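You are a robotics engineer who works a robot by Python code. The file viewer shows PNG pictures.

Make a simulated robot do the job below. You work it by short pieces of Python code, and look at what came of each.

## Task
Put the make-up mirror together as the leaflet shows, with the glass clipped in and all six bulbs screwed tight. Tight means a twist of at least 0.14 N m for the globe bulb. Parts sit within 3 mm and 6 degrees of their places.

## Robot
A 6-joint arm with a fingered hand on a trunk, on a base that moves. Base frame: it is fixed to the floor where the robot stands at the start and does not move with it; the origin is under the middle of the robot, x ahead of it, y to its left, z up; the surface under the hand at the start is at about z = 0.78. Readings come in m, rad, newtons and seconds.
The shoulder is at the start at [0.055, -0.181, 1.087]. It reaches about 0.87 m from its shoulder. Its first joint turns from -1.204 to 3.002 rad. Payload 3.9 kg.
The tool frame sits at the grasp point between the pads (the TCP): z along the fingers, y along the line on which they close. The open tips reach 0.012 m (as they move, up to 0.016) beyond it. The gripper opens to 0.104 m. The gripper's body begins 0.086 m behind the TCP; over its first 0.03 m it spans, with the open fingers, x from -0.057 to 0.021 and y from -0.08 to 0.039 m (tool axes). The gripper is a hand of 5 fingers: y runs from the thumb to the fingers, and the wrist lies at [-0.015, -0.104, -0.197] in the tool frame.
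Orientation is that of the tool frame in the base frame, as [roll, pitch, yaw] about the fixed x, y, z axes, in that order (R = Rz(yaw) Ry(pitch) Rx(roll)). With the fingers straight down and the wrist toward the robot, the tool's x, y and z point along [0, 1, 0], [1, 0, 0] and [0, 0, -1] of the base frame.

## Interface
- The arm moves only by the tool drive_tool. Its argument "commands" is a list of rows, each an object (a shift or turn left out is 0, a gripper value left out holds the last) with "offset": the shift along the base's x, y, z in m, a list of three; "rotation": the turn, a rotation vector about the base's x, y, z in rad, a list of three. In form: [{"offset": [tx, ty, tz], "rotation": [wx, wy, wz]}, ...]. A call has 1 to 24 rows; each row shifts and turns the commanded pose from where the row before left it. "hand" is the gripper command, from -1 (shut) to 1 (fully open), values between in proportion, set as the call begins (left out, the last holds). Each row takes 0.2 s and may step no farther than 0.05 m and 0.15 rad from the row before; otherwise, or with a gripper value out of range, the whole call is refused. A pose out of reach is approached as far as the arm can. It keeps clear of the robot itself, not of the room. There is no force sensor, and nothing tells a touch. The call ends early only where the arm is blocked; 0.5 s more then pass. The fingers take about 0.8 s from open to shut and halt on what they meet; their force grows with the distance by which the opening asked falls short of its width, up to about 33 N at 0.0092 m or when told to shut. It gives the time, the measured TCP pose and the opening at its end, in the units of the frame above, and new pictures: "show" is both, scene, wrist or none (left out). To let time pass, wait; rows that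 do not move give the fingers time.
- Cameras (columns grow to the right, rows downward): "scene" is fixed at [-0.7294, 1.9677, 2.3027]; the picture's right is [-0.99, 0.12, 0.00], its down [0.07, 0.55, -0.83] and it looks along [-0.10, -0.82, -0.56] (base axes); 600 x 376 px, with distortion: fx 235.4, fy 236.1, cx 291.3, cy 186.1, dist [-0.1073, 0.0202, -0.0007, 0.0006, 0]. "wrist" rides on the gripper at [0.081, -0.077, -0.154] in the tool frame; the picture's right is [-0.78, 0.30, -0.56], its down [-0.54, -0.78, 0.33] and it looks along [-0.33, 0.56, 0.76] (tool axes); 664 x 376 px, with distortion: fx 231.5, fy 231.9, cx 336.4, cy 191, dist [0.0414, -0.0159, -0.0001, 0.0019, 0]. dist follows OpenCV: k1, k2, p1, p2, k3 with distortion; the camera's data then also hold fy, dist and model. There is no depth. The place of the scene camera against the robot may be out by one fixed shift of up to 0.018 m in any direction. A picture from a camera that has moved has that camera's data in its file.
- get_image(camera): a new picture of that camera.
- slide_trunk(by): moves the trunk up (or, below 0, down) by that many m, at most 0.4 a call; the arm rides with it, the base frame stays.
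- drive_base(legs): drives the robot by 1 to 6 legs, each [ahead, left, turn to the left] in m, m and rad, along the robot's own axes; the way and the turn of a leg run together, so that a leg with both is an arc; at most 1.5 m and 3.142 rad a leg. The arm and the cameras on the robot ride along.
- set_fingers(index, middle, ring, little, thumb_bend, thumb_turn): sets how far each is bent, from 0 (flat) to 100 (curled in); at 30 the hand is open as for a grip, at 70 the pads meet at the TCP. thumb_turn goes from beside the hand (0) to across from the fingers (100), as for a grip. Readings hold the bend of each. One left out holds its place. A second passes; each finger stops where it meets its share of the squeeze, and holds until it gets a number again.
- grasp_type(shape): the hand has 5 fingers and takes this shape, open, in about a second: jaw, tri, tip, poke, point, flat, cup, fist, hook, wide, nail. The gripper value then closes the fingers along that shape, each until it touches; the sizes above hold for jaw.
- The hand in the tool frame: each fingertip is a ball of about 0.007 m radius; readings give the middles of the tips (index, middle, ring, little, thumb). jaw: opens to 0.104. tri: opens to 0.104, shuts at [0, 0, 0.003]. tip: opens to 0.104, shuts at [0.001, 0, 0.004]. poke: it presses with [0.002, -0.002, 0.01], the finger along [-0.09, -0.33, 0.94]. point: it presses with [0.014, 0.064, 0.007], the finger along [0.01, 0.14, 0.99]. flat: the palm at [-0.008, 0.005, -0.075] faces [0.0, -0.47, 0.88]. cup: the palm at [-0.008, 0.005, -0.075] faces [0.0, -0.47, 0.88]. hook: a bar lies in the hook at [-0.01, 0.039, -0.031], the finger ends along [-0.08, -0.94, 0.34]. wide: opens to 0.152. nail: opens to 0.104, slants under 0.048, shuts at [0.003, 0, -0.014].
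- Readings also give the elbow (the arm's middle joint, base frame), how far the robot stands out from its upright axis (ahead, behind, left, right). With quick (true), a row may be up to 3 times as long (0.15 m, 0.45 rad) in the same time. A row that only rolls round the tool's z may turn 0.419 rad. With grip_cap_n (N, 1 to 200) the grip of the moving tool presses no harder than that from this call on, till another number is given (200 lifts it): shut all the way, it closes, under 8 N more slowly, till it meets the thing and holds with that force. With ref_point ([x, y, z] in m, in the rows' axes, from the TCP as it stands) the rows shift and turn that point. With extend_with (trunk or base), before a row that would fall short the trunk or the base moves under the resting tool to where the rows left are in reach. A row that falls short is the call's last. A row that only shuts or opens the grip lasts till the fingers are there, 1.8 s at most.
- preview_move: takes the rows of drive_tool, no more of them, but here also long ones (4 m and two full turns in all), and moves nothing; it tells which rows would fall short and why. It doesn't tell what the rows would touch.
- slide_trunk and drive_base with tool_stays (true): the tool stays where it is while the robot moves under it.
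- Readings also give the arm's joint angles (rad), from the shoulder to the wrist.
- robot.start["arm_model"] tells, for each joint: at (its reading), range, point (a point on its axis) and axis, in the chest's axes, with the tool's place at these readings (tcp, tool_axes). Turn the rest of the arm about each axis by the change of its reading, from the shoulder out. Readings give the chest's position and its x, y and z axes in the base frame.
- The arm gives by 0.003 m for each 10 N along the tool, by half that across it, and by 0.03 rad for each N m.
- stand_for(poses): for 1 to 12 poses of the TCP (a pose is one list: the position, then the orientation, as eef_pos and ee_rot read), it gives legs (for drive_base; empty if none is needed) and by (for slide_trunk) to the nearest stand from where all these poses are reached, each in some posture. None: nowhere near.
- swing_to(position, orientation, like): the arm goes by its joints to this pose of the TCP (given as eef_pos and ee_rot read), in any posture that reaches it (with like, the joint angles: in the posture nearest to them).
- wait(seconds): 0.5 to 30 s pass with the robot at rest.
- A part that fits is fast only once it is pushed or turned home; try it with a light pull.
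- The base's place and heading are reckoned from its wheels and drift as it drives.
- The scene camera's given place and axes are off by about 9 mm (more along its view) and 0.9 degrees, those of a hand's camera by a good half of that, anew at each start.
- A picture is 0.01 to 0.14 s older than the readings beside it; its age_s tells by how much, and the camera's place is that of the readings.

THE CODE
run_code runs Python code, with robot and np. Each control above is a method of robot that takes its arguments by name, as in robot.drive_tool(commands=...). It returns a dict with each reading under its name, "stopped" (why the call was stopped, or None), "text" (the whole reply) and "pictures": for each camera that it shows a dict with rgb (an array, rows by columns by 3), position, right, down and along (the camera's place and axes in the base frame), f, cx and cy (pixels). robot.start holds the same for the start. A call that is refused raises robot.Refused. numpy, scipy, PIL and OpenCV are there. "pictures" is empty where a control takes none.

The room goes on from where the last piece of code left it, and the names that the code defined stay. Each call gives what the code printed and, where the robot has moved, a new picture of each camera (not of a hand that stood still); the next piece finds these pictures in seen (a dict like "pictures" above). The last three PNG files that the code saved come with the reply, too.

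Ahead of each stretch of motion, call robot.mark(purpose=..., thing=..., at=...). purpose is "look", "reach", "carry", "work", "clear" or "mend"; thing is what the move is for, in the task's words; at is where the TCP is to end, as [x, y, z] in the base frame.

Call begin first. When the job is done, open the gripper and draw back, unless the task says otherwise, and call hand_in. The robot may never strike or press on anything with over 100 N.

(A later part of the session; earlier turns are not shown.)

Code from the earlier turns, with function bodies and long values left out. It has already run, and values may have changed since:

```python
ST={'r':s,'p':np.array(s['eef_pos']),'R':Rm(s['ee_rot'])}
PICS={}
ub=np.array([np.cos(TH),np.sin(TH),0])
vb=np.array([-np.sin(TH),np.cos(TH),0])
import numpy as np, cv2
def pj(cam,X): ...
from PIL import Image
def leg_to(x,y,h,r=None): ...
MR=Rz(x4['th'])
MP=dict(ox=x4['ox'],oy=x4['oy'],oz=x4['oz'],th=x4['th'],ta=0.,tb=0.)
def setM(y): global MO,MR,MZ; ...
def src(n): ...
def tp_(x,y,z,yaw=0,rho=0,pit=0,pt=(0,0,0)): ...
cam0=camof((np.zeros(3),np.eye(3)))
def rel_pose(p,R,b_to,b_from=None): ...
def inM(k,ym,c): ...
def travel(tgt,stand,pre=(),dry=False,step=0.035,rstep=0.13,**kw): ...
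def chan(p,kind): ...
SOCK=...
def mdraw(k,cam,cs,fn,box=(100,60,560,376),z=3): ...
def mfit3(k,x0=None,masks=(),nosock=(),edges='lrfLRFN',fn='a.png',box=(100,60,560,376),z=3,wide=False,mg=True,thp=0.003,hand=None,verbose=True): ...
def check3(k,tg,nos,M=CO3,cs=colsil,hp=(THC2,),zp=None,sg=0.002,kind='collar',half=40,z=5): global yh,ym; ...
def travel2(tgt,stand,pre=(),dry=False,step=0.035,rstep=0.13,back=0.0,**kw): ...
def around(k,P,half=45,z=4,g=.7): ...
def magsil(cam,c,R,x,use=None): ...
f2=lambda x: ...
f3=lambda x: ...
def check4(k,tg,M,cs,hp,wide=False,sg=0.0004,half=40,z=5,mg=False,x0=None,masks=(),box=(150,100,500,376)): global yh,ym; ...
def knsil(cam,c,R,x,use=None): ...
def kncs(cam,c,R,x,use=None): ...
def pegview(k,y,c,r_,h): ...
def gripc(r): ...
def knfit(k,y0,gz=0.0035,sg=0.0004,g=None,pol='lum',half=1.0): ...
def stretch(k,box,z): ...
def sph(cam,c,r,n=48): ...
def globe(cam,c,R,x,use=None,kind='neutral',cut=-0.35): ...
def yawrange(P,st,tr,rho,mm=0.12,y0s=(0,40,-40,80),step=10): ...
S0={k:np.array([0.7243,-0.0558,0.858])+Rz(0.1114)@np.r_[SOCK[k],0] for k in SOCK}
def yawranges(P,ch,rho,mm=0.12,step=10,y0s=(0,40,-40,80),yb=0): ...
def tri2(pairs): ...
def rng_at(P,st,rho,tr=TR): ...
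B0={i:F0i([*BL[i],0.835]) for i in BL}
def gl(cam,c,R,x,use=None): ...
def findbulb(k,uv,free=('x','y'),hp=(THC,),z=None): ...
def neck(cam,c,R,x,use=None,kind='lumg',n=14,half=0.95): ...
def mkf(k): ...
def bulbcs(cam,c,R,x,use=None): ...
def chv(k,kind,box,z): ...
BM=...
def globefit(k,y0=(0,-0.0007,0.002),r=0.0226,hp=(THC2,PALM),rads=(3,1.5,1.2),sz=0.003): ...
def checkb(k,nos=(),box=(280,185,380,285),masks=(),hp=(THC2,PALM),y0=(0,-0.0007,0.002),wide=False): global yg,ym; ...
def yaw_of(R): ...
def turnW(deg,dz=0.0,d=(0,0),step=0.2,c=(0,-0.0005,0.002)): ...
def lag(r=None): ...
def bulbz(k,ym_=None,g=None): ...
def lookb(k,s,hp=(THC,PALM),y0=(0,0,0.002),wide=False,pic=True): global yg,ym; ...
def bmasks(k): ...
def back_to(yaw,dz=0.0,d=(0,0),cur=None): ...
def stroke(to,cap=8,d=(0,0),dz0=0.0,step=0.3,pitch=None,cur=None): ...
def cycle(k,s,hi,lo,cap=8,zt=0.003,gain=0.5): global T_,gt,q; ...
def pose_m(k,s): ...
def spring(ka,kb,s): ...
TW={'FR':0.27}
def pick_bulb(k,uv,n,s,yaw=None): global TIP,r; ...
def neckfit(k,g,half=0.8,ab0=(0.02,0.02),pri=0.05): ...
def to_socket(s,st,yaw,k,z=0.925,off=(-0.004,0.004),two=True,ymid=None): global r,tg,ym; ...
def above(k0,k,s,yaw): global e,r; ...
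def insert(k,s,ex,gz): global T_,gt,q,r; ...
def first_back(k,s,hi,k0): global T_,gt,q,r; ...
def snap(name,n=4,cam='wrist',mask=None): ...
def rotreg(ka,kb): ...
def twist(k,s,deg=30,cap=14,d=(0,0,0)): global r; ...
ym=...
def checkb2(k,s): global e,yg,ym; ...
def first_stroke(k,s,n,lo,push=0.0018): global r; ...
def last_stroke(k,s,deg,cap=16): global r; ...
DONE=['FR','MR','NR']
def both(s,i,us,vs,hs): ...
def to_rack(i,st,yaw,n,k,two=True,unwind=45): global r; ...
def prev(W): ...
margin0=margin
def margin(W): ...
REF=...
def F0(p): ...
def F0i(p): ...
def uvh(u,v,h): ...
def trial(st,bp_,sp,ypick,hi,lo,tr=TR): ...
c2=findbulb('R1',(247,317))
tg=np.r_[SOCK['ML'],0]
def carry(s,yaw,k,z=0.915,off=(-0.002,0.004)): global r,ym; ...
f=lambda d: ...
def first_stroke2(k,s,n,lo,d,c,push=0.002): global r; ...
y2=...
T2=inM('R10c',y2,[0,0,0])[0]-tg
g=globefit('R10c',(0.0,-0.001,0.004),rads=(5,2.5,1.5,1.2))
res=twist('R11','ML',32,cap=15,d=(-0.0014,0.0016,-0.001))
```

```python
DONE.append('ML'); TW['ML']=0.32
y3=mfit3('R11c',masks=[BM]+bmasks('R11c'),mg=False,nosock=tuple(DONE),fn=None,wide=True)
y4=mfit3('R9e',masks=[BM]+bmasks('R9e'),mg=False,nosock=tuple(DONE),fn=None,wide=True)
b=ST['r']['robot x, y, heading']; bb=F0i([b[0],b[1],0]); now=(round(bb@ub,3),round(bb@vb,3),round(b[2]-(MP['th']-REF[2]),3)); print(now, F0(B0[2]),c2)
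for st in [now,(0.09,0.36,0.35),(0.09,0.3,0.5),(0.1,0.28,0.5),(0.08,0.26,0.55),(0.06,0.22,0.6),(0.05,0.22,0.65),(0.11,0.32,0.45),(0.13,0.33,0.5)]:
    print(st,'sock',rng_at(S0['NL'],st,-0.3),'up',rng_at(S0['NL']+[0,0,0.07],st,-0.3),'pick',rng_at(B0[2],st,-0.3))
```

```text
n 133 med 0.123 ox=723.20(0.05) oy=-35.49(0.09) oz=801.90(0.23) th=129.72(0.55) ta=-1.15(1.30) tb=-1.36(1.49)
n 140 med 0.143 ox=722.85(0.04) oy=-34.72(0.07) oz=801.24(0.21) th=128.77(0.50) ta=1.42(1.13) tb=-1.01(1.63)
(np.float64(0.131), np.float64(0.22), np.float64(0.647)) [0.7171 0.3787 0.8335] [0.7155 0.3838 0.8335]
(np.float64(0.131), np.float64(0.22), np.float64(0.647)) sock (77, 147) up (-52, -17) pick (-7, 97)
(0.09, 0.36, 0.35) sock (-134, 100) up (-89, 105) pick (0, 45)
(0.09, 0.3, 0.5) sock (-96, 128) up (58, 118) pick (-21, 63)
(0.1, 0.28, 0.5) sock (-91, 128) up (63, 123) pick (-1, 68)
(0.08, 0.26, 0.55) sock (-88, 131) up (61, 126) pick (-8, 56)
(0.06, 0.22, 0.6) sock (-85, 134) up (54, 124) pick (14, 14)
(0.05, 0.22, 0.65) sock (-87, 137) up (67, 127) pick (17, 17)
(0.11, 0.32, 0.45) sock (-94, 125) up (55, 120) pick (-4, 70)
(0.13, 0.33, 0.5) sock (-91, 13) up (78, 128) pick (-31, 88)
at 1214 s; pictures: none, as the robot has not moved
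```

```python
for st,yp,hi,lo in [((0.09,0.36,0.35),20,98,-134),((0.09,0.36,0.35),20,100,-130),((0.09,0.34,0.38),20,105,-127),((0.09,0.32,0.42),20,115,-115),((0.09,0.3,0.5),30,126,-104),((0.08,0.28,0.5),30,126,-104),((0.07,0.28,0.5),30,126,-104),((0.07,0.27,0.55),30,130,-100),((0.06,0.26,0.55),25,130,-100),((0.1,0.38,0.3),20,90,-140)]:
    print(st,hi,lo,trial(st,B0[2],S0['NL'],yp,hi,lo))
```

```text
(0.09, 0.36, 0.35) 98 -134 [(0.19, 0.81, 0.19, 0.19), (0.19, 0.81, 0.19, 0.19), (0.14, 0.84, 0.16, 0.14)]
(0.09, 0.36, 0.35) 100 -130 [(0.19, 0.81, 0.19, 0.19), (0.16, 0.81, 0.19, 0.16), (0.12, 0.84, 0.12, 0.17)]
(0.09, 0.34, 0.38) 105 -127 [(0.18, 0.82, 0.18, 0.18), (0.18, 0.82, 0.18, 0.23), (0.11, 0.82, 0.2, 0.11)]
(0.09, 0.32, 0.42) 115 -115 [(0.18, 0.83, 0.19, 0.18), (0.18, 0.83, 0.18, 0.21), (0.1, 0.78, 0.22, 0.1)]
(0.09, 0.3, 0.5) 126 -104 [(0.26, 0.88, 0.27, 0.26), (0.13, 0.88, 0.26, 0.15), (0.09, 0.63, 0.16, 0.09)]
(0.08, 0.28, 0.5) 126 -104 [(0.23, 0.82, 0.24, 0.23), (0.12, 0.82, 0.23, 0.15), (0.09, 0.73, 0.16, 0.09)]
(0.07, 0.28, 0.5) 126 -104 [(0.19, 0.78, 0.25, 0.19), (0.12, 0.78, 0.19, 0.16), (0.12, 0.76, 0.17, 0.12)]
(0.07, 0.27, 0.55) 130 -100 [(0.22, 0.81, 0.28, 0.22), (0.11, 0.81, 0.22, 0.14), (0.1, 0.66, 0.15, 0.1)]
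(0.06, 0.26, 0.55) 130 -100 [(0.15, 0.74, 0.25, 0.15), (0.11, 0.74, 0.15, 0.14), (0.12, 0.72, 0.16, 0.12)]
(0.1, 0.38, 0.3) 90 -140 [(0.17, 0.83, 0.17, 0.17), (0.17, 0.83, 0.17, 0.22), (0.03, 0.87, 0.19, 0.03)]
at 1214 s; pictures: none, as the robot has not moved
```

```python
st6=(0.07,0.28,0.5); c=F0(B0[2]); t=tp_(c[0]-0.003,c[1]-0.002,0.905,30,-0.3)
W0=turnW(45,0.05,step=0.145)
travel(t,uvh(*st6),pre=W0,dry=True); print(uvh(*st6),leg_to(*uvh(*st6)))
w=rel_pose(*t,uvh(*st6)); print(ST['p'],w[0])
```

```text
arm to [0.76  0.427 0.905] yaw 38.4 margin 0.11 hand path x [0.76 0.76 0.75 0.74 0.74 0.73 0.73 0.72 0.71] base u max 0.111
NOT MOVED
(np.float64(0.01949017906424788), np.float64(0.2759267000059456), np.float64(0.5393087959501598)) [-0.02707640840714522, 0.08072364004753335, -0.14669120404984026]
[0.7054 0.0803 0.8541] [0.7604 0.4267 0.905 ]
at 1214 s; pictures: none, as the robot has not moved
```

```python
to_rack(2,st6,30,6,'S1',two=False,unwind=45)
```

```text
arm to [0.76  0.427 0.905] yaw 38.4 margin 0.26 hand path x [0.76 0.76 0.75 0.74 0.74 0.73 0.73 0.72 0.71] base u max 0.111
t 1220.8 pos [0.7174, 0.3722, 0.9074] rot [3.141, -0.001, 2.093] gap 0.0569 q [0.681, 0.089, 0.0, 1.038, 0.089, -1.072, -0.03] stopped None
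[0.0195, 0.2771, 0.537] 
S1 9 tcp [0.7172 0.374  0.9064] err mm [-0.1808  1.7978 -0.98  ] rot err [0.0029 0.0039 0.0001]
expect at [[296.3229 239.2742]]
at 1221 s; pictures: scene, wrist, a.png
```

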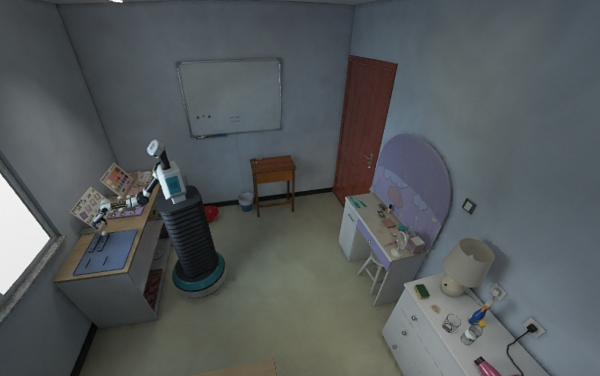

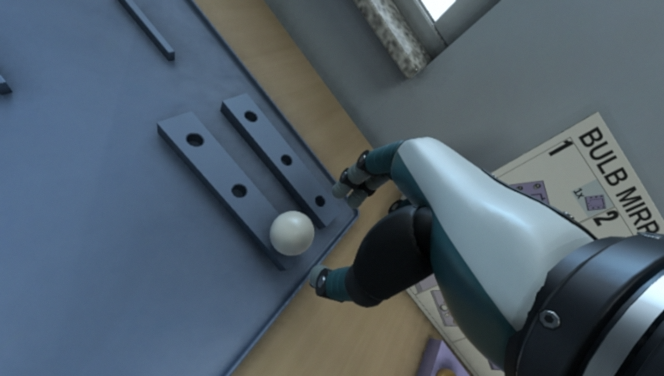

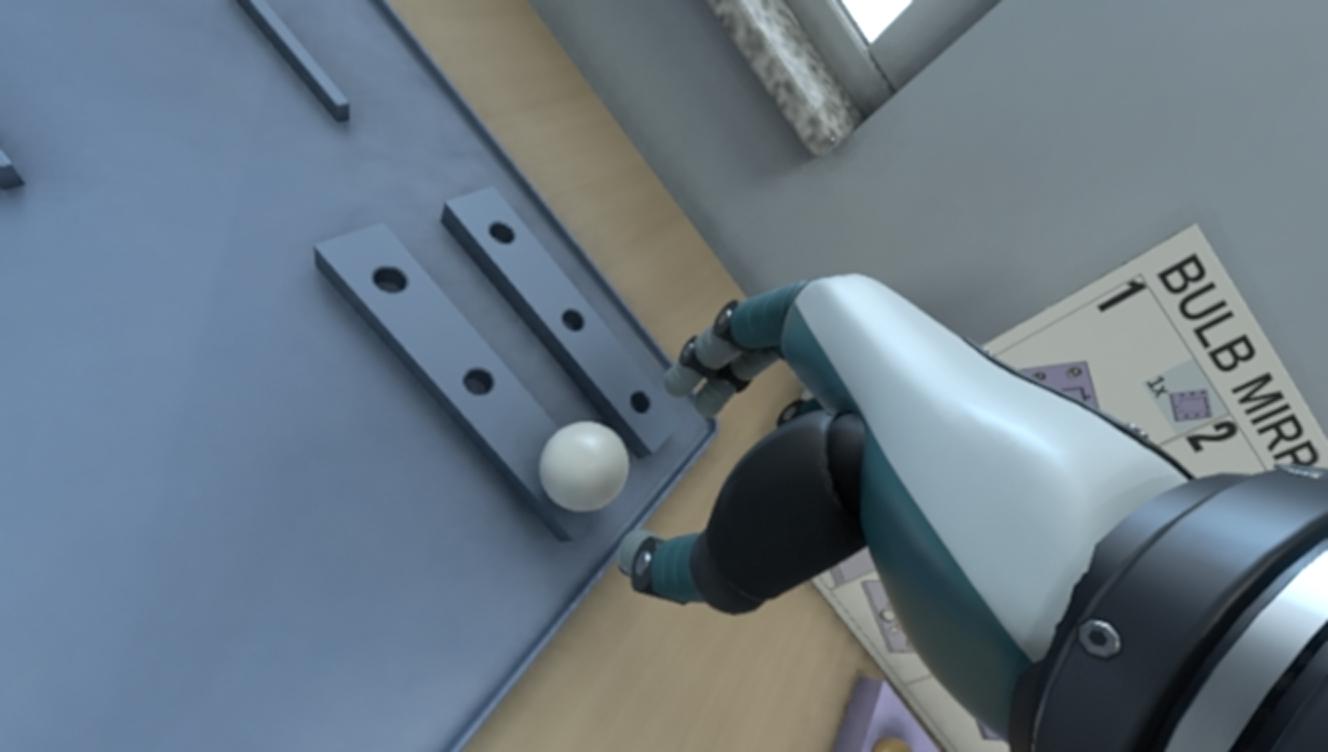

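```python
ok=pick_bulb('S1',(292,233),6,'NL'); print(ok)
```

```text
n 48 med 0.269 x=0.20(0.11) y=0.35(0.09)
[0.7169 0.387  0.8335]
S1d 9 tcp [0.717  0.387  0.8381] err mm [-0.7553  1.3919  0.6519] rot err [ 0.0001  0.0031 -0.001 ]
n 41 med 0.191 x=0.91(0.17) y=-0.64(0.18) z=1.88(0.32)
tips [[9.2, 25.3, 4.2], [-8.1, 25.9, 3.9], [-0.3, -28.0, 3.0]] z [0.8326 0.8329 0.8342]
S1g 7 tcp [0.7166 0.3868 0.8371] err mm [-0.697   0.396  -0.3374] rot err [-0.0005  0.0022 -0.0019]
tips [[9.2, 25.3, 4.2], [-8.1, 25.9, 3.9], [-0.3, -28.0, 3.0]] z [0.8832 0.8835 0.8848]
S1l 11 tcp [0.7154 0.3884 0.8866] err mm [-1.8773  2.0363 -0.9158] rot err [-0.0007  0.0011 -0.0004]
n 32 med 0.115 x=-1.39(0.38) y=-0.51(0.64) z=3.04(0.88) a=44.93(16.15) b=-11.78(13.11)
lifted [-0.8 -1.8  1.6] (34, 0.1)
True
at 1226 s; pictures: scene, wrist, a.png
```

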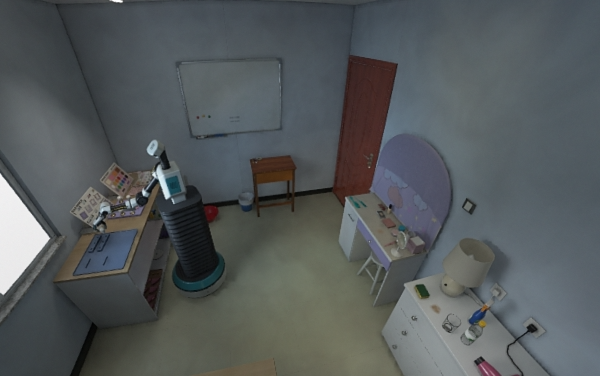

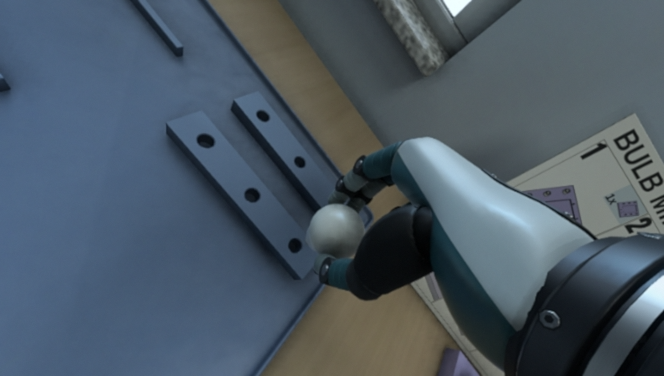

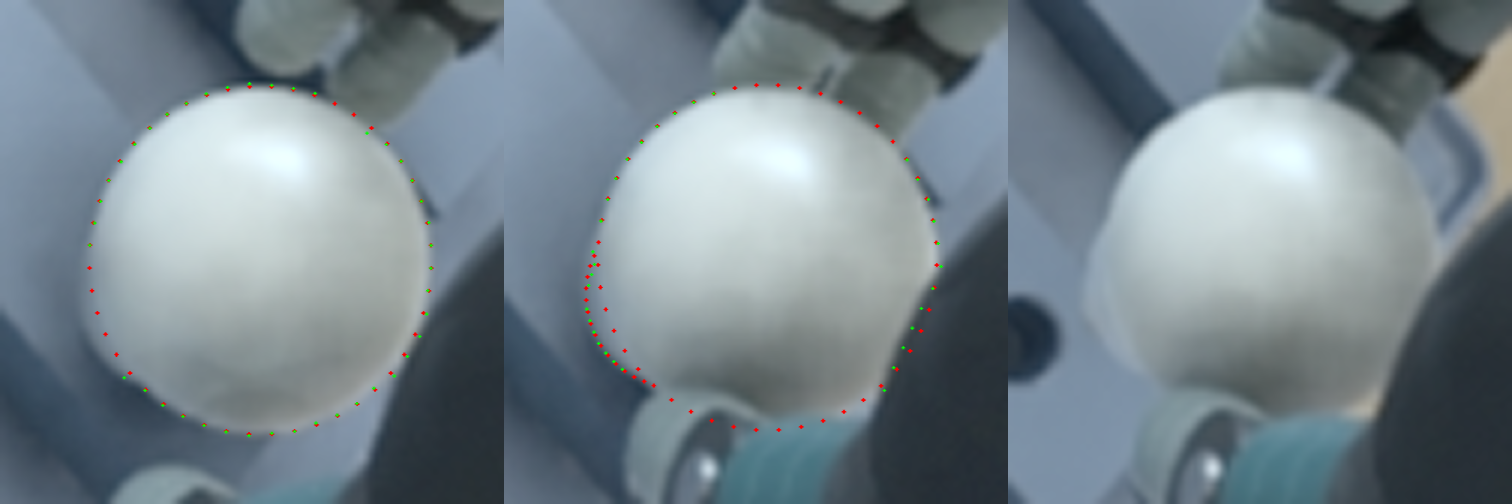

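```python
TIP=np.array([0.0,-0.001,0.0495]); tg=np.r_[SOCK['NL'],0]
carry('NL',120,'S2',off=(-0.001,0.003))
```

```text
margin 0.16
yaw 120.0 lag mm [ 0.4  2.1 -0.7] mrad [4. 2. 2.] gap 0.0373 q [ 0.45  0.8   0.    1.13  1.35 -1.85 -1.74]
tips [[9.2, 25.3, 4.2], [-8.1, 25.9, 3.9], [-0.7, -27.1, 3.1]] z [0.9101 0.9104 0.9112]
S2 11 tcp [0.6056 0.0659 0.914 ] err mm [-1.1855 -0.3028 -1.0118] rot err [ 0.0002  0.0062 -0.0024]
n 90 med 0.185 ox=723.02(0.06) oy=-37.08(0.12) oz=802.28(0.45) th=129.92(0.94) ta=-1.52(2.42) tb=0.36(3.15)
[-1.2 -1.6  2. ] [-4.5008  1.6132 62.3221]
at 1230 s; pictures: scene, wrist, a.png
```

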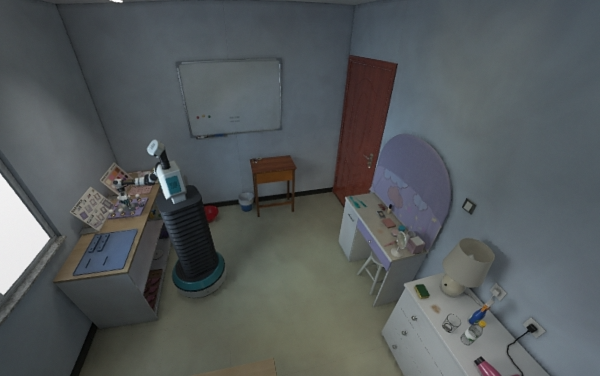

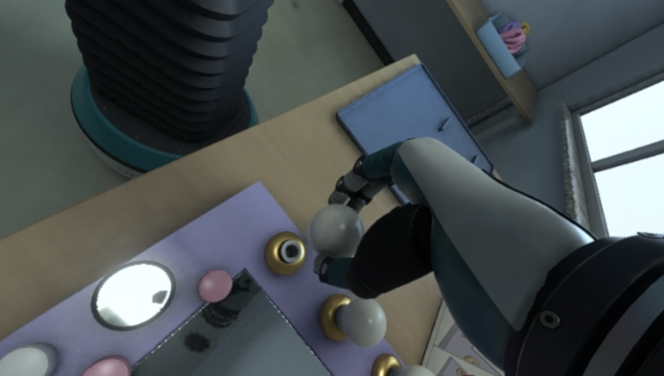

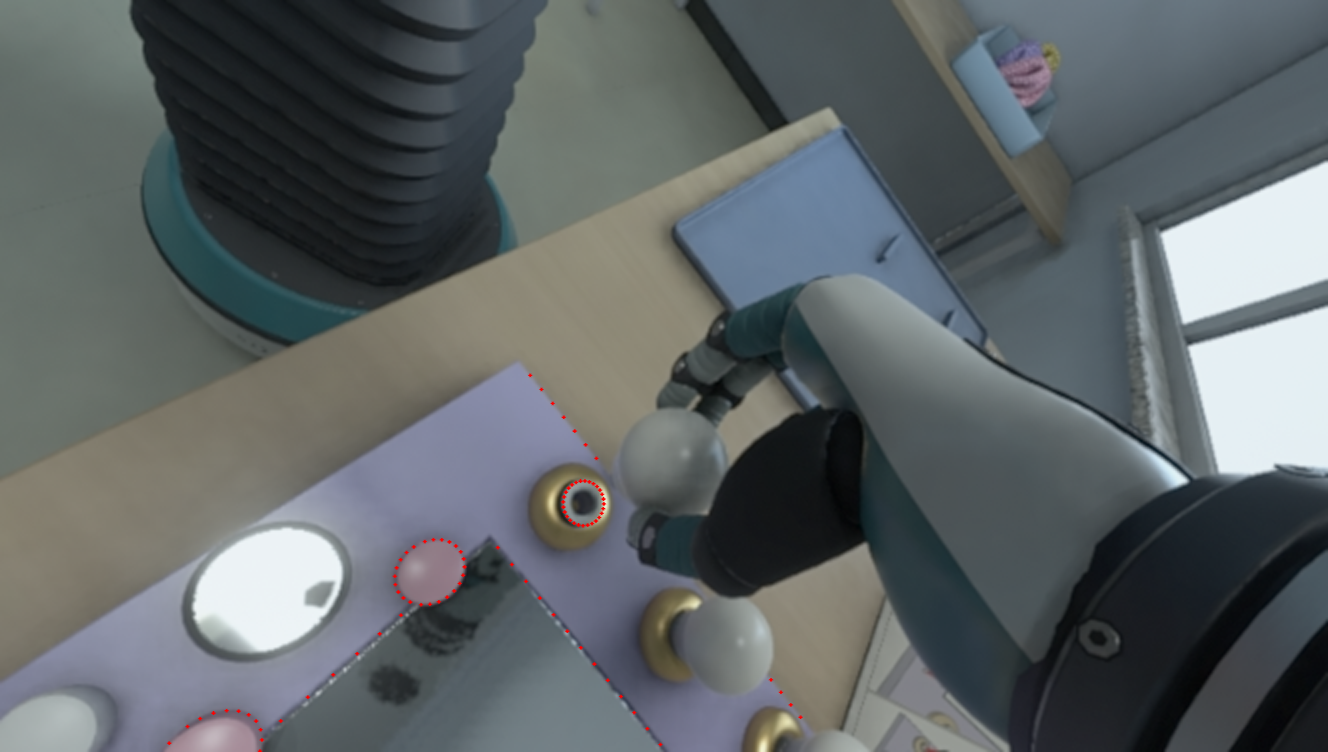

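```python
g=globefit('S2',sz=0.0005); print(neckfit('S2',g), neckfit('S1l',g))
TIP=np.array([-0.001,-0.0012,0.0495]); setM(dict(ym,ta=0,tb=0)); cur=inM('S2',ym,[0,0,0])[0]; pe=ST['p']+MR@(tg+[0,0,0.054]-cur)
for hi in (124,126,128,130):
    print(hi,margin0([(pe,tp_(0,0,0,hi,-0.3)[1])]).round(2),end='; ')
for lo in (-100,-103,-106,-109):
    print(lo,margin0([(pe,tp_(0,0,0,y,-0.3)[1]) for y in np.linspace(120,lo,10)]).round(2),end='; ')
above('S2','S3','NL',126)
```

```text
(array([-0.0398,  0.0606]), 23) (array([-0.01 ,  0.048]), 24)
124 0.16; 126 0.15; 128 0.14; 130 0.12; -100 0.13; -103 0.11; -106 0.1; -109 0.09; margin 0.12
yaw 126.0 lag mm [0.4 0.4 1.6] mrad [ 2. -2.  0.] gap 0.0373 q [ 0.57  0.7   0.    0.87  1.15 -1.87 -2.  ]
S3 11 tcp [0.6089 0.0619 0.8755] err mm [-1.4836 -2.8047  0.346 ] rot err [-0.0026  0.0022 -0.0019]
n 64 med 0.215 ox=722.60(0.06) oy=-37.32(0.11) oz=802.04(0.39) th=130.44(0.93) ta=3.35(2.32) tb=-1.29(2.94)
in hand [-1.  -1.6  2.5] neck ab [-38. 109.] 18 globe [ 0.4 -2.1 70.8] tip [ 0.1 -2.2 23.8] tcp [-1.2 -1.1 73.3]
at 1231 s; pictures: scene, wrist, b.png, a.png
```

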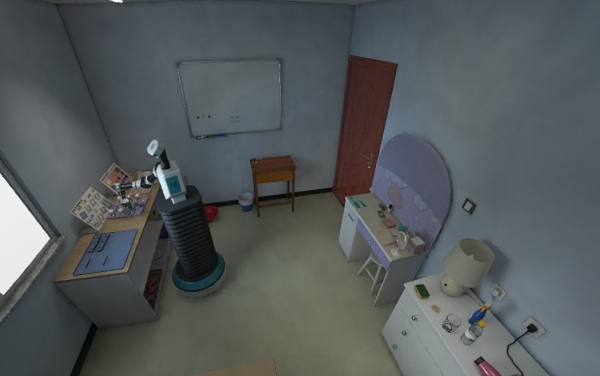

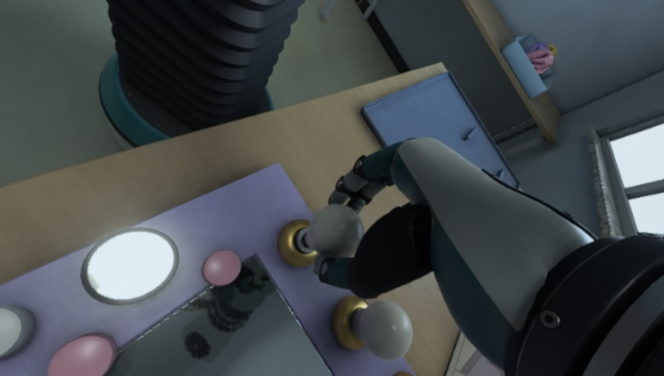

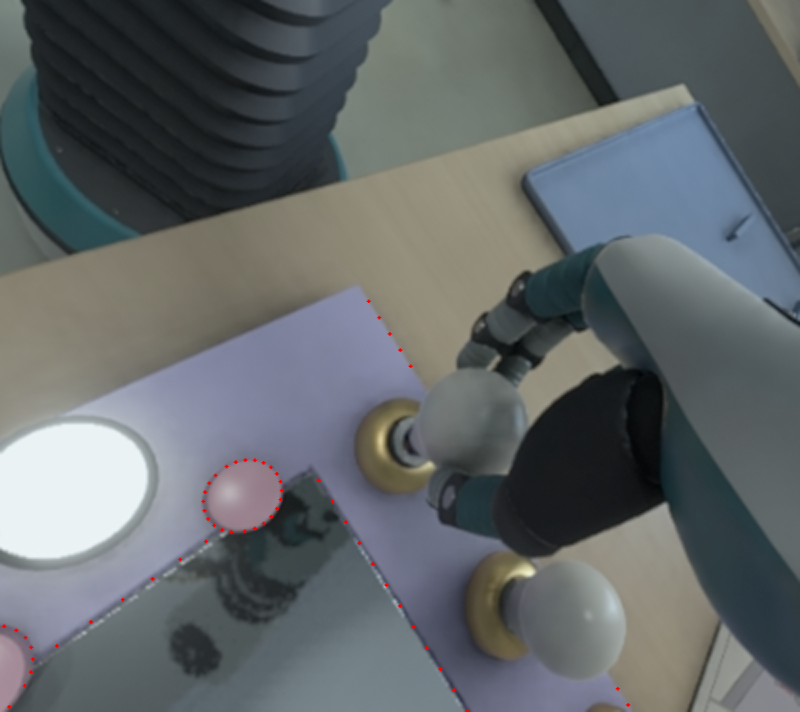

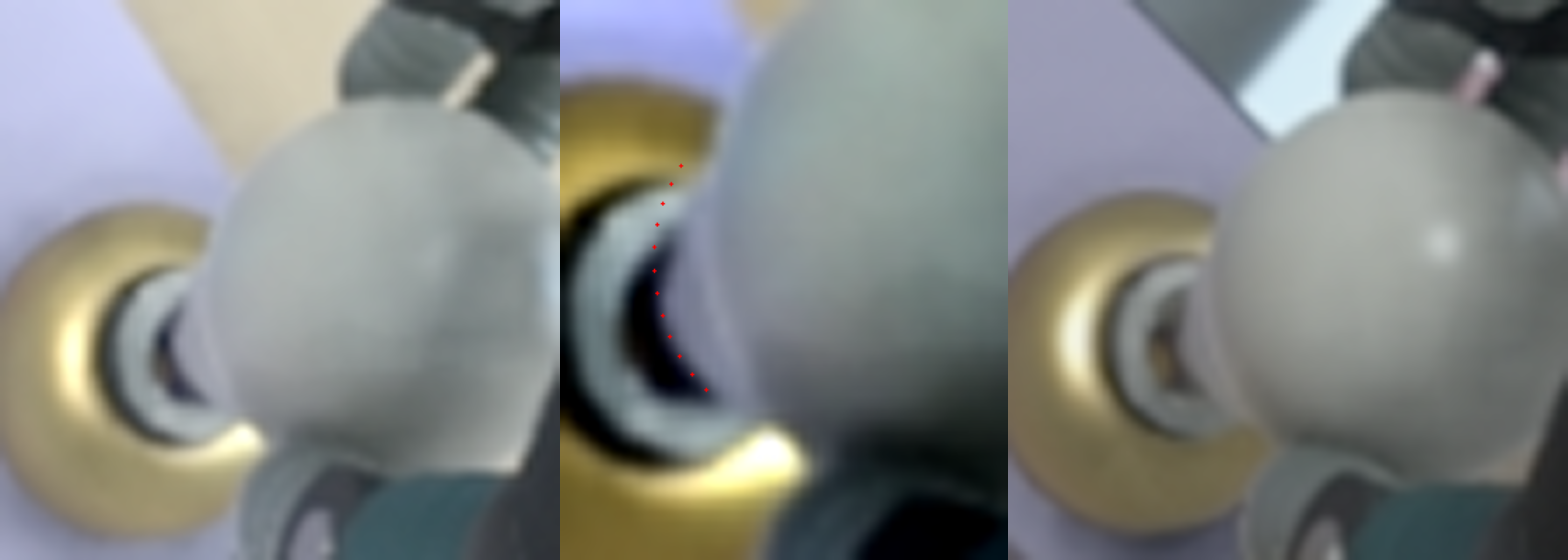

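```python
print(src('neckfit'))
out=[]
for k in ('S3','Q3','R3','N6'):
    g=globefit(k,(0,-0.001,0.003),sz=0.0003); uv=pj(cam0,g[None])[0]; A=PICS[k]['rgb'].astype(np.float32); z=10
    M=np.array([[1/z,0,uv[0]-48],[0,1/z,uv[1]-18]]); im=cv2.warpAffine(A,M,(400,520),flags=cv2.INTER_CUBIC|cv2.WARP_INVERSE_MAP); im=np.clip((im/np.percentile(im,99))**0.8*255,0,255).astype(np.uint8)
    for t in range(0,520,50): im[t,::4]=(255,0,0)
    for t in range(0,400,50): im[::4,t]=(255,0,0)
    out.append(im); print(k,uv.round(1))
Image.fromarray(np.hstack(out)).save('a.png')
```

```text
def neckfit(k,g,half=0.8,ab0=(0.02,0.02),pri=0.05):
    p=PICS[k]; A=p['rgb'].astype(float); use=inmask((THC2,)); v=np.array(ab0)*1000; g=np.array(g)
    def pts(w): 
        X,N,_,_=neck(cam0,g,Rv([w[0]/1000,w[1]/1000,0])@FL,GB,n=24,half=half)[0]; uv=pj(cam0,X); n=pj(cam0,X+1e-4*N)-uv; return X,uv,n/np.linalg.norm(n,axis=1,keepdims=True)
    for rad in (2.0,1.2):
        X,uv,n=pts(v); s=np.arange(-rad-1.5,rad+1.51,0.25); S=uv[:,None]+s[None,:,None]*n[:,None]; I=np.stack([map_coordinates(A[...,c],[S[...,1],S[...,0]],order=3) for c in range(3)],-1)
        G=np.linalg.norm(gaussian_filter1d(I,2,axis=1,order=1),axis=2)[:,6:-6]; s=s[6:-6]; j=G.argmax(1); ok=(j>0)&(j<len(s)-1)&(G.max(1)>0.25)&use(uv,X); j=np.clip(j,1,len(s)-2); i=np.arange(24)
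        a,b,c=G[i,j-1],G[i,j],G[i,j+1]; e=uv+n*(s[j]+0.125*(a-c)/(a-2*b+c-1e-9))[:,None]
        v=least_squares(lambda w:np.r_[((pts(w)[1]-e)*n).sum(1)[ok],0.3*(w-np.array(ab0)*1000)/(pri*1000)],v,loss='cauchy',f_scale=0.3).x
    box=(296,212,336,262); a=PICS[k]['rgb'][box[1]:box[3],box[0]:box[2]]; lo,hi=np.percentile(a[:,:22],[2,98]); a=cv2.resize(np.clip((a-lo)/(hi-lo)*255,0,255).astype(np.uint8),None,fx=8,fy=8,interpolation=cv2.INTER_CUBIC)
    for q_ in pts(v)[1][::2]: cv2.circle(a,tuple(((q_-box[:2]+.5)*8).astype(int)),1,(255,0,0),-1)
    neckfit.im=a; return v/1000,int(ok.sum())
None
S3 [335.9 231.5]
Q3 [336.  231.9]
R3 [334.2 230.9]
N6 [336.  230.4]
at 1231 s; pictures: a.png
```

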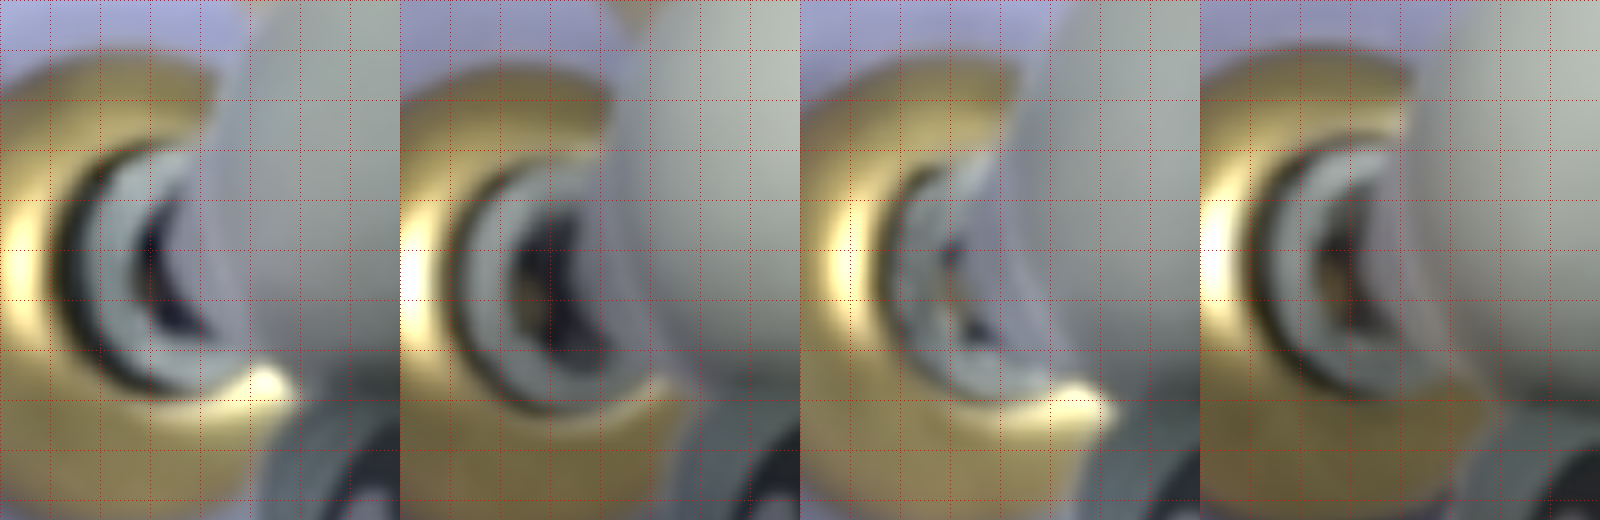

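```python
setM(dict(ym,ta=0,tb=0)); insert('S4','NL',(-0.0002,-0.0018),0.0704)
```

```text
yaw 126.0 lag mm [ 0.5 -1.   1.5] mrad [ 2. -2.  0.] gap 0.038 q [ 0.61  0.68  0.    0.79  1.1  -1.84 -2.05]
tips [[8.7, 24.5, 3.6], [-9.0, 25.2, 4.3], [1.2, -27.5, 1.9]] z [0.8609 0.8602 0.8628]
S4 9 tcp [0.6065 0.0625 0.8641] err mm [-3.8595 -4.0467  0.9742] rot err [-0.0016  0.0015 -0.0016]
n 60 med 0.164 ox=720.55(0.06) oy=-37.85(0.11) oz=802.22(0.41) th=130.39(0.98) ta=2.26(2.50) tb=0.98(3.10)
S4 globe height 58.97 miss [-0.41  0.13] in hand [-1.2 -0.4  2.5] (30, 0.15) tcp [-1.6 -0.1 61.5]
neck ab [ 22. -13.] 18 globe by grip [-0.3  0.4 58.6]
at 1232 s; pictures: scene, wrist, a.png
```

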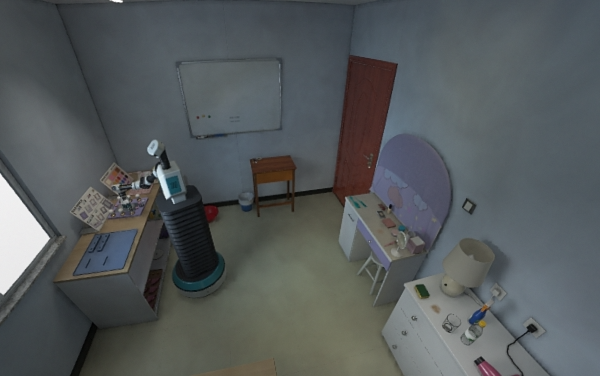

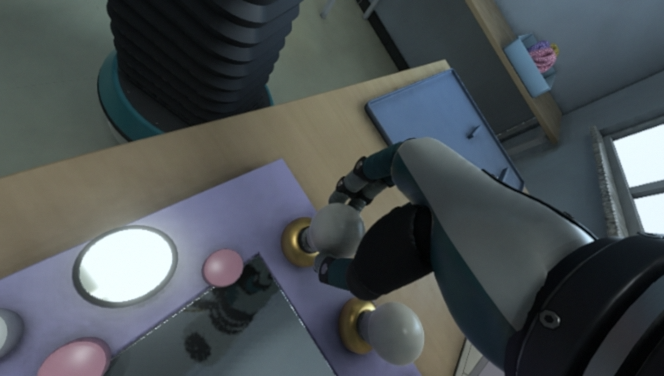

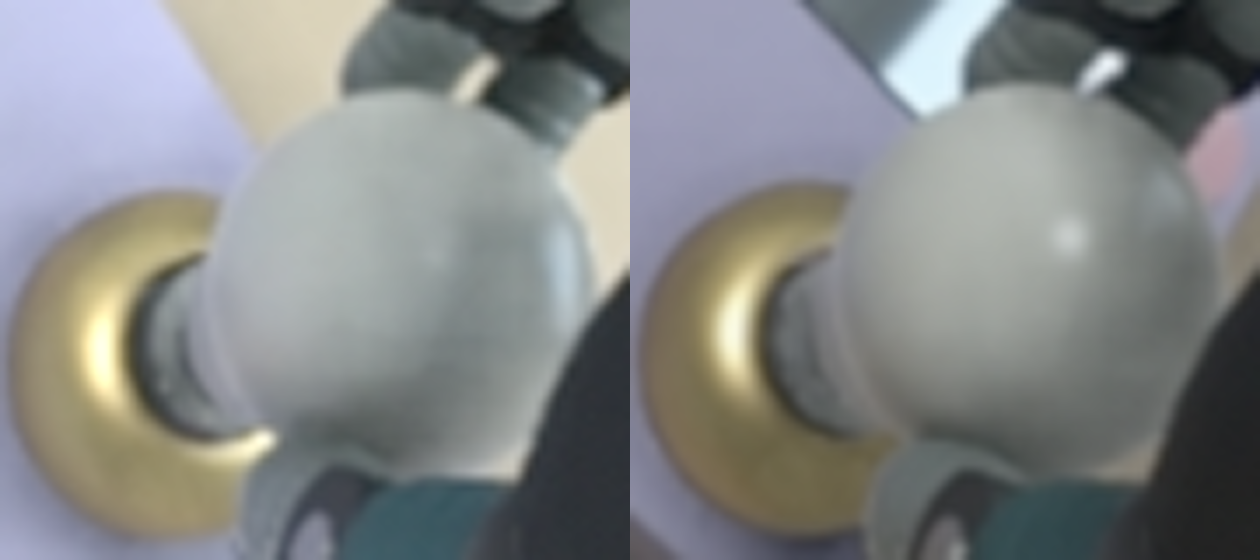

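```python
first_stroke('S5','NL',6,-106)
```

```text
margin 0.1
yaw -106.0 lag mm [ 0.7 -1.5  1.7] mrad [-5. -3.  3.] gap 0.038 q [ 0.46  0.34  0.    1.08 -0.23 -1.93  2.14]
tips [[8.8, 24.1, 4.2], [-9.0, 25.2, 4.3], [-0.8, -26.6, 1.9]] z [0.8572 0.857  0.8595]
S5a 7 tcp [0.616  0.0642 0.8611] err mm [ 3.412  -1.9808  1.4785] rot err [-0.0038 -0.0064 -0.0007]
yaw -106.0 lag mm [ 1.3 -1.   1. ] mrad [1. 2. 1.] gap 0.0387 q [ 0.45  0.34  0.    1.09 -0.23 -1.94  2.13]
tips [[7.9, 24.6, 4.2], [-9.0, 25.2, 4.3], [0.3, -26.9, 3.5]] z [0.8613 0.8613 0.8623]
S5b 7 tcp [0.6156 0.0638 0.8634] err mm [ 3.079  -2.3819 -1.2325] rot err [ 0.0009 -0.0019 -0.0014]
globe px [[337.91, 231.28], [336.21, 233.58]]
at 1237 s; pictures: scene, wrist, a.png
```

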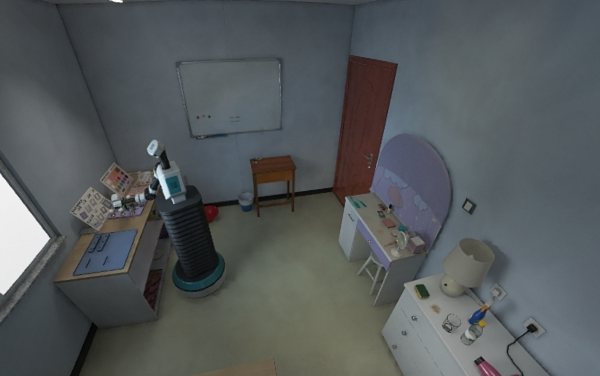

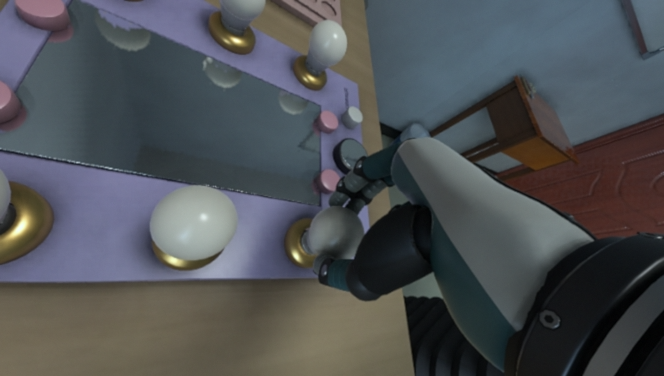

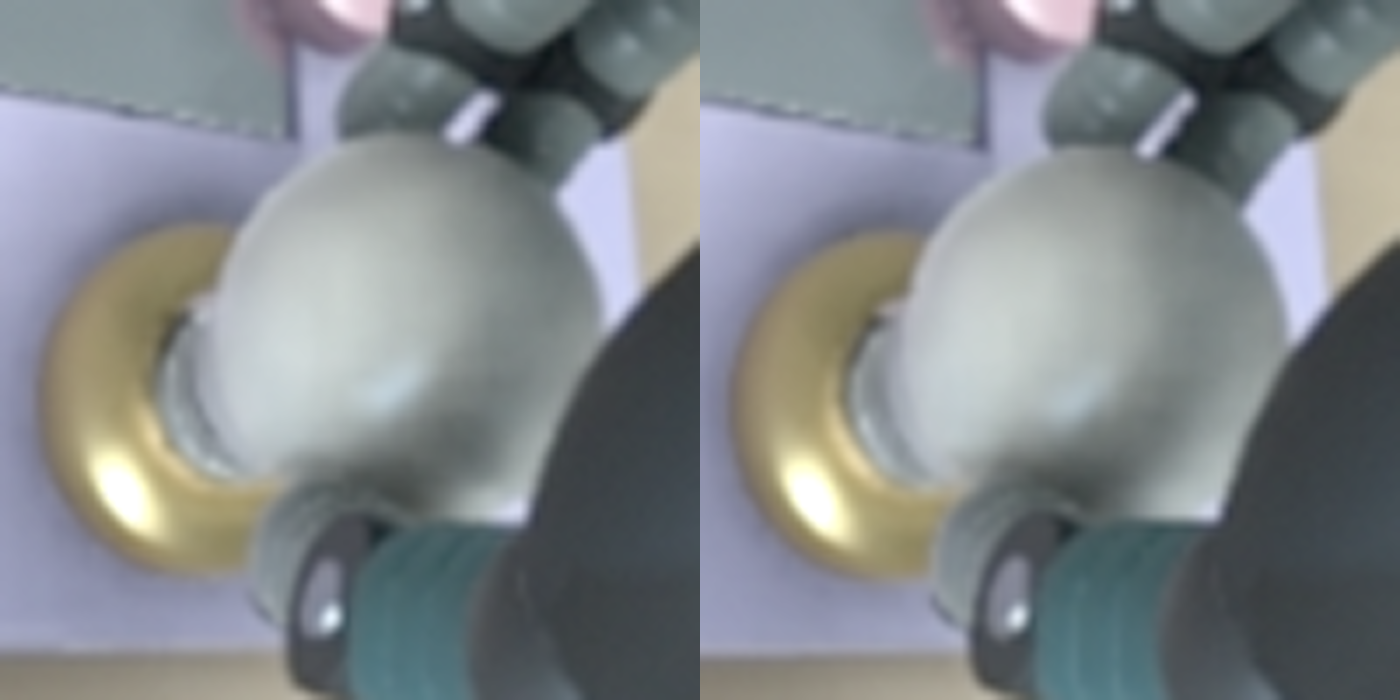

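```python
first_back('S6','NL',126,'S4')
```

```text
shift [ 1.2  0.8 -2.8] margin 0.08
S6 9 tcp [0.6106 0.0639 0.8625] err mm [-0.9169 -3.5595  0.5945] rot err [-0.0006  0.0058 -0.0028]
n 61 med 0.148 ox=723.54(0.05) oy=-37.88(0.11) oz=801.47(0.39) th=130.68(0.86) ta=3.46(2.39) tb=-0.80(2.96)
S6 globe height 57.17 miss [-0.64  0.18] in hand [ 0.9 -0.8  3.6] (51, 0.2) tcp [-0.2  1.3 60.7]
at 1242 s; pictures: scene, wrist, a.png
```

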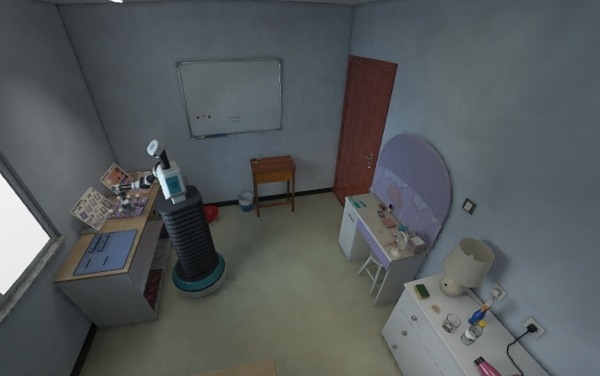

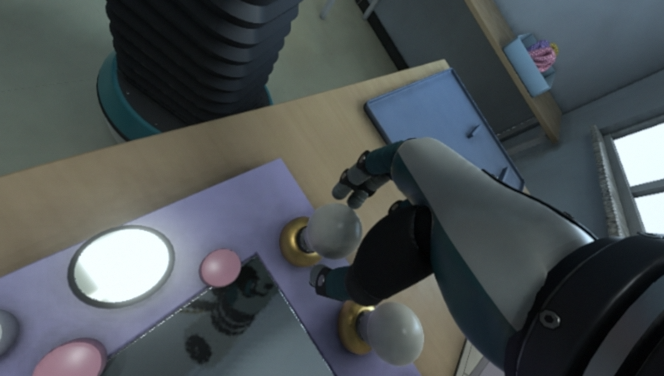

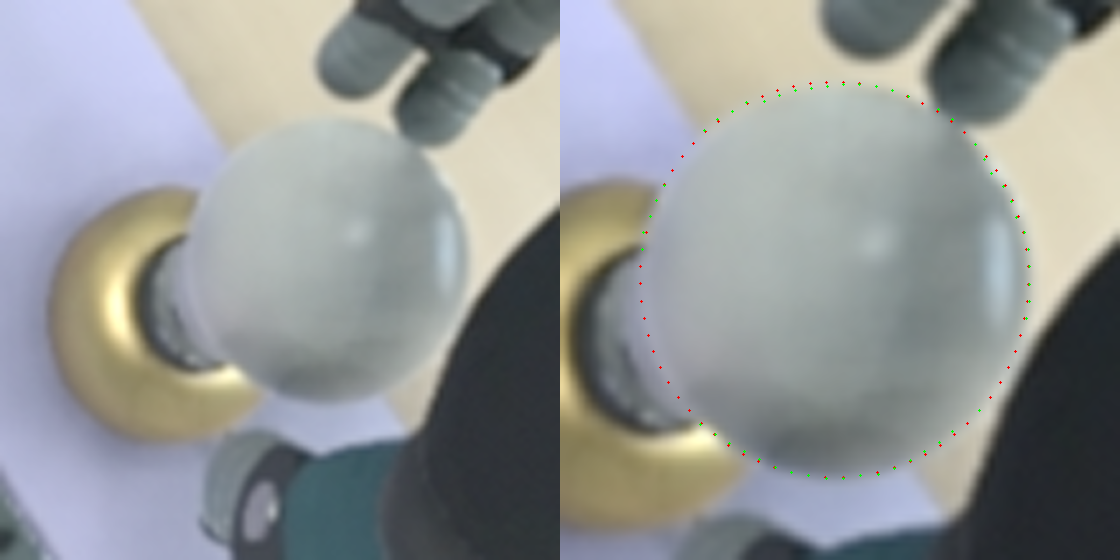

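```python
for k in ('S7','S8','S9'):
    ok=cycle(k,'NL',126,-106)
    if not ok: print('stop at',k); break
```

```text
yaw -106.0 lag mm [-3.4 -1.   2.7] mrad [ 3. -1.  4.] gap 0.0359 q [ 0.44  0.34  0.    1.1  -0.22 -1.94  2.13]
tips [[8.5, 24.5, 3.6], [-9.0, 24.3, 3.8], [-1.8, -26.8, 3.0]] z [0.8586 0.8584 0.8596]
S7e 5 tcp [0.6123 0.0645 0.8608] err mm [ 0.5032 -1.4344  1.0998] rot err [ 0.0027 -0.0051  0.0029]
   in hand at end [ 0.5 -1.3  4.4] [-0.1 -0.5  3.5] 26.4
margin 0.1
S7 9 tcp [0.6097 0.0661 0.8602] err mm [-2.0112 -0.6978  0.4728] rot err [-0.0025  0.0047 -0.0021]
n 60 med 0.22 ox=721.76(0.07) oy=-37.02(0.13) oz=801.15(0.42) th=129.70(1.09) ta=2.94(2.44) tb=-0.84(3.23)
S7 globe height 55.38 miss [-0.7  0.2] in hand [ 2.3 -1.3  3.5] (58, 0.19) tcp [ 0.7  2.4 58.8]
yaw -106.0 lag mm [-3.5  0.6  2. ] mrad [0. 4. 2.] gap 0.0374 q [ 0.45  0.34  0.    1.08 -0.22 -1.94  2.13]
tips [[7.3, 23.4, 3.7], [-9.1, 23.4, 3.2], [-0.9, -28.1, 3.2]] z [0.8558 0.8563 0.8565]
S8e 5 tcp [0.6126 0.0633 0.8594] err mm [ 0.9973 -1.3434  1.7459] rot err [-0.001   0.0007  0.0027]
   in hand at end [ 0.6 -1.5  4.8] [-0.9 -1.7  3.4] 26.4
margin 0.11
S8 9 tcp [0.6092 0.0627 0.86  ] err mm [-2.2655 -2.8765  2.3837] rot err [ 0.001   0.0083 -0.0003]
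n 61 med 0.171 ox=722.29(0.06) oy=-38.15(0.11) oz=802.14(0.39) th=130.63(0.91) ta=2.43(2.23) tb=2.36(2.99)
S8 globe height 53.60 miss [-0.61  0.17] in hand [ 0.  -0.2  3.8] (48, 0.23) tcp [-0.6  0.4 57.4]
yaw -106.0 lag mm [-1.9  1.2  2.8] mrad [-3. -0. -2.] gap 0.0367 q [ 0.45  0.34  0.    1.08 -0.23 -1.93  2.14]
tips [[8.4, 24.3, 3.8], [-8.5, 25.2, 3.9], [-1.1, -27.7, 2.4]] z [0.8543 0.8542 0.8559]
S9e 5 tcp [0.6135 0.0647 0.8575] err mm [1.5603 0.1165 2.1463] rot err [-0.0004 -0.0056 -0.0028]
   in hand at end [-1.4 -1.2  4.9] [-0.7 -0.8  3.4] 26.9
margin 0.11
S9 9 tcp [0.6107 0.0653 0.8566] err mm [-1.0818 -0.1711  1.2109] rot err [0.005  0.0004 0.0025]
n 60 med 0.147 ox=722.53(0.05) oy=-37.27(0.11) oz=801.43(0.41) th=130.47(0.88) ta=2.91(2.31) tb=-0.60(3.14)
S9 globe height 52.02 miss [-0.59  0.16] in hand [ 2.2 -0.7  2.9] (57, 0.19) tcp [ 1.   1.8 54.9]
at 1269 s; pictures: scene, wrist, a.png
```

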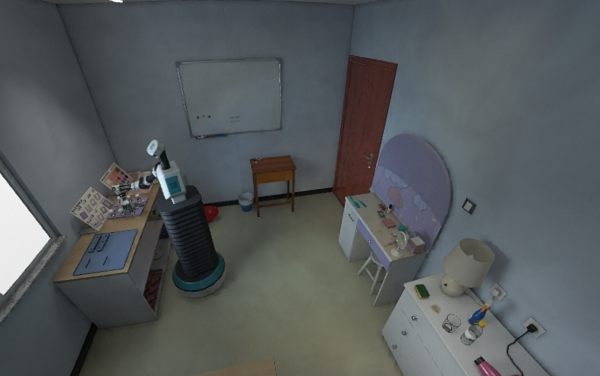

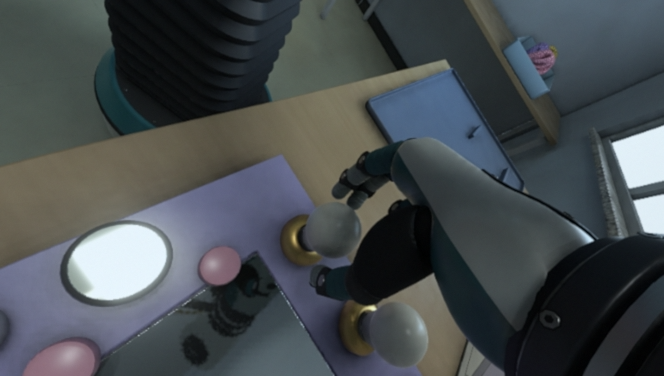

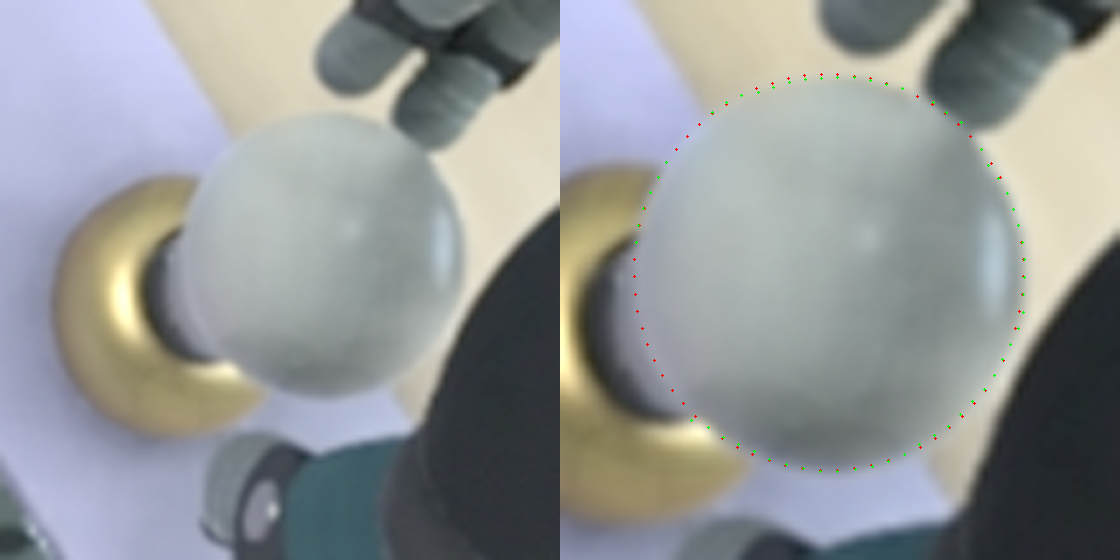

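```python
res=last_stroke('S10','NL',204,cap=15); print(res)
```

```text
margin 0.15 20
yaw -78.0 lag mm [-5.6  1.6  2.7] mrad [-2.  3. -1.] gap 0.0317 q [ 0.26  0.35  0.    1.33 -0.3  -1.75  1.75]
tips [[8.2, 23.4, 2.5], [-9.7, 16.0, 1.9], [1.7, -22.3, 1.9]] z [0.8543 0.855  0.8551]
S10b 11 tcp [0.6111 0.0656 0.856 ] err mm [-0.7453  2.0169  1.8194] rot err [-0.0033 -0.0011 -0.0049]
yaw -78.0 lag mm [-0.1 -0.2  2.6] mrad [-4.  1. -4.] gap 0.0569 q [ 0.26  0.35  0.    1.32 -0.3  -1.75  1.75]
S10c 11 tcp [0.6149 0.0641 0.8572] err mm [3.0955 0.5267 3.0206] rot err [-0.0014 -0.0032 -0.0036]
camera: shift mm [ 5.9 -1.3 -0. ] turn mrad [ 1.  -1.2  0.9] -> twist N m -0.03 | readings [-1.8 -1.4 -3. ]
flow: n 235 shift [ 2.5 -1.   0.1] turn mrad [ 1.5 -3.3  0.4] -> twist N m -0.01 res 0.18
(np.float64(-0.03092779370164542), np.float64(-0.014390955643542676))
at 1277 s; pictures: scene, wrist, a.png
```

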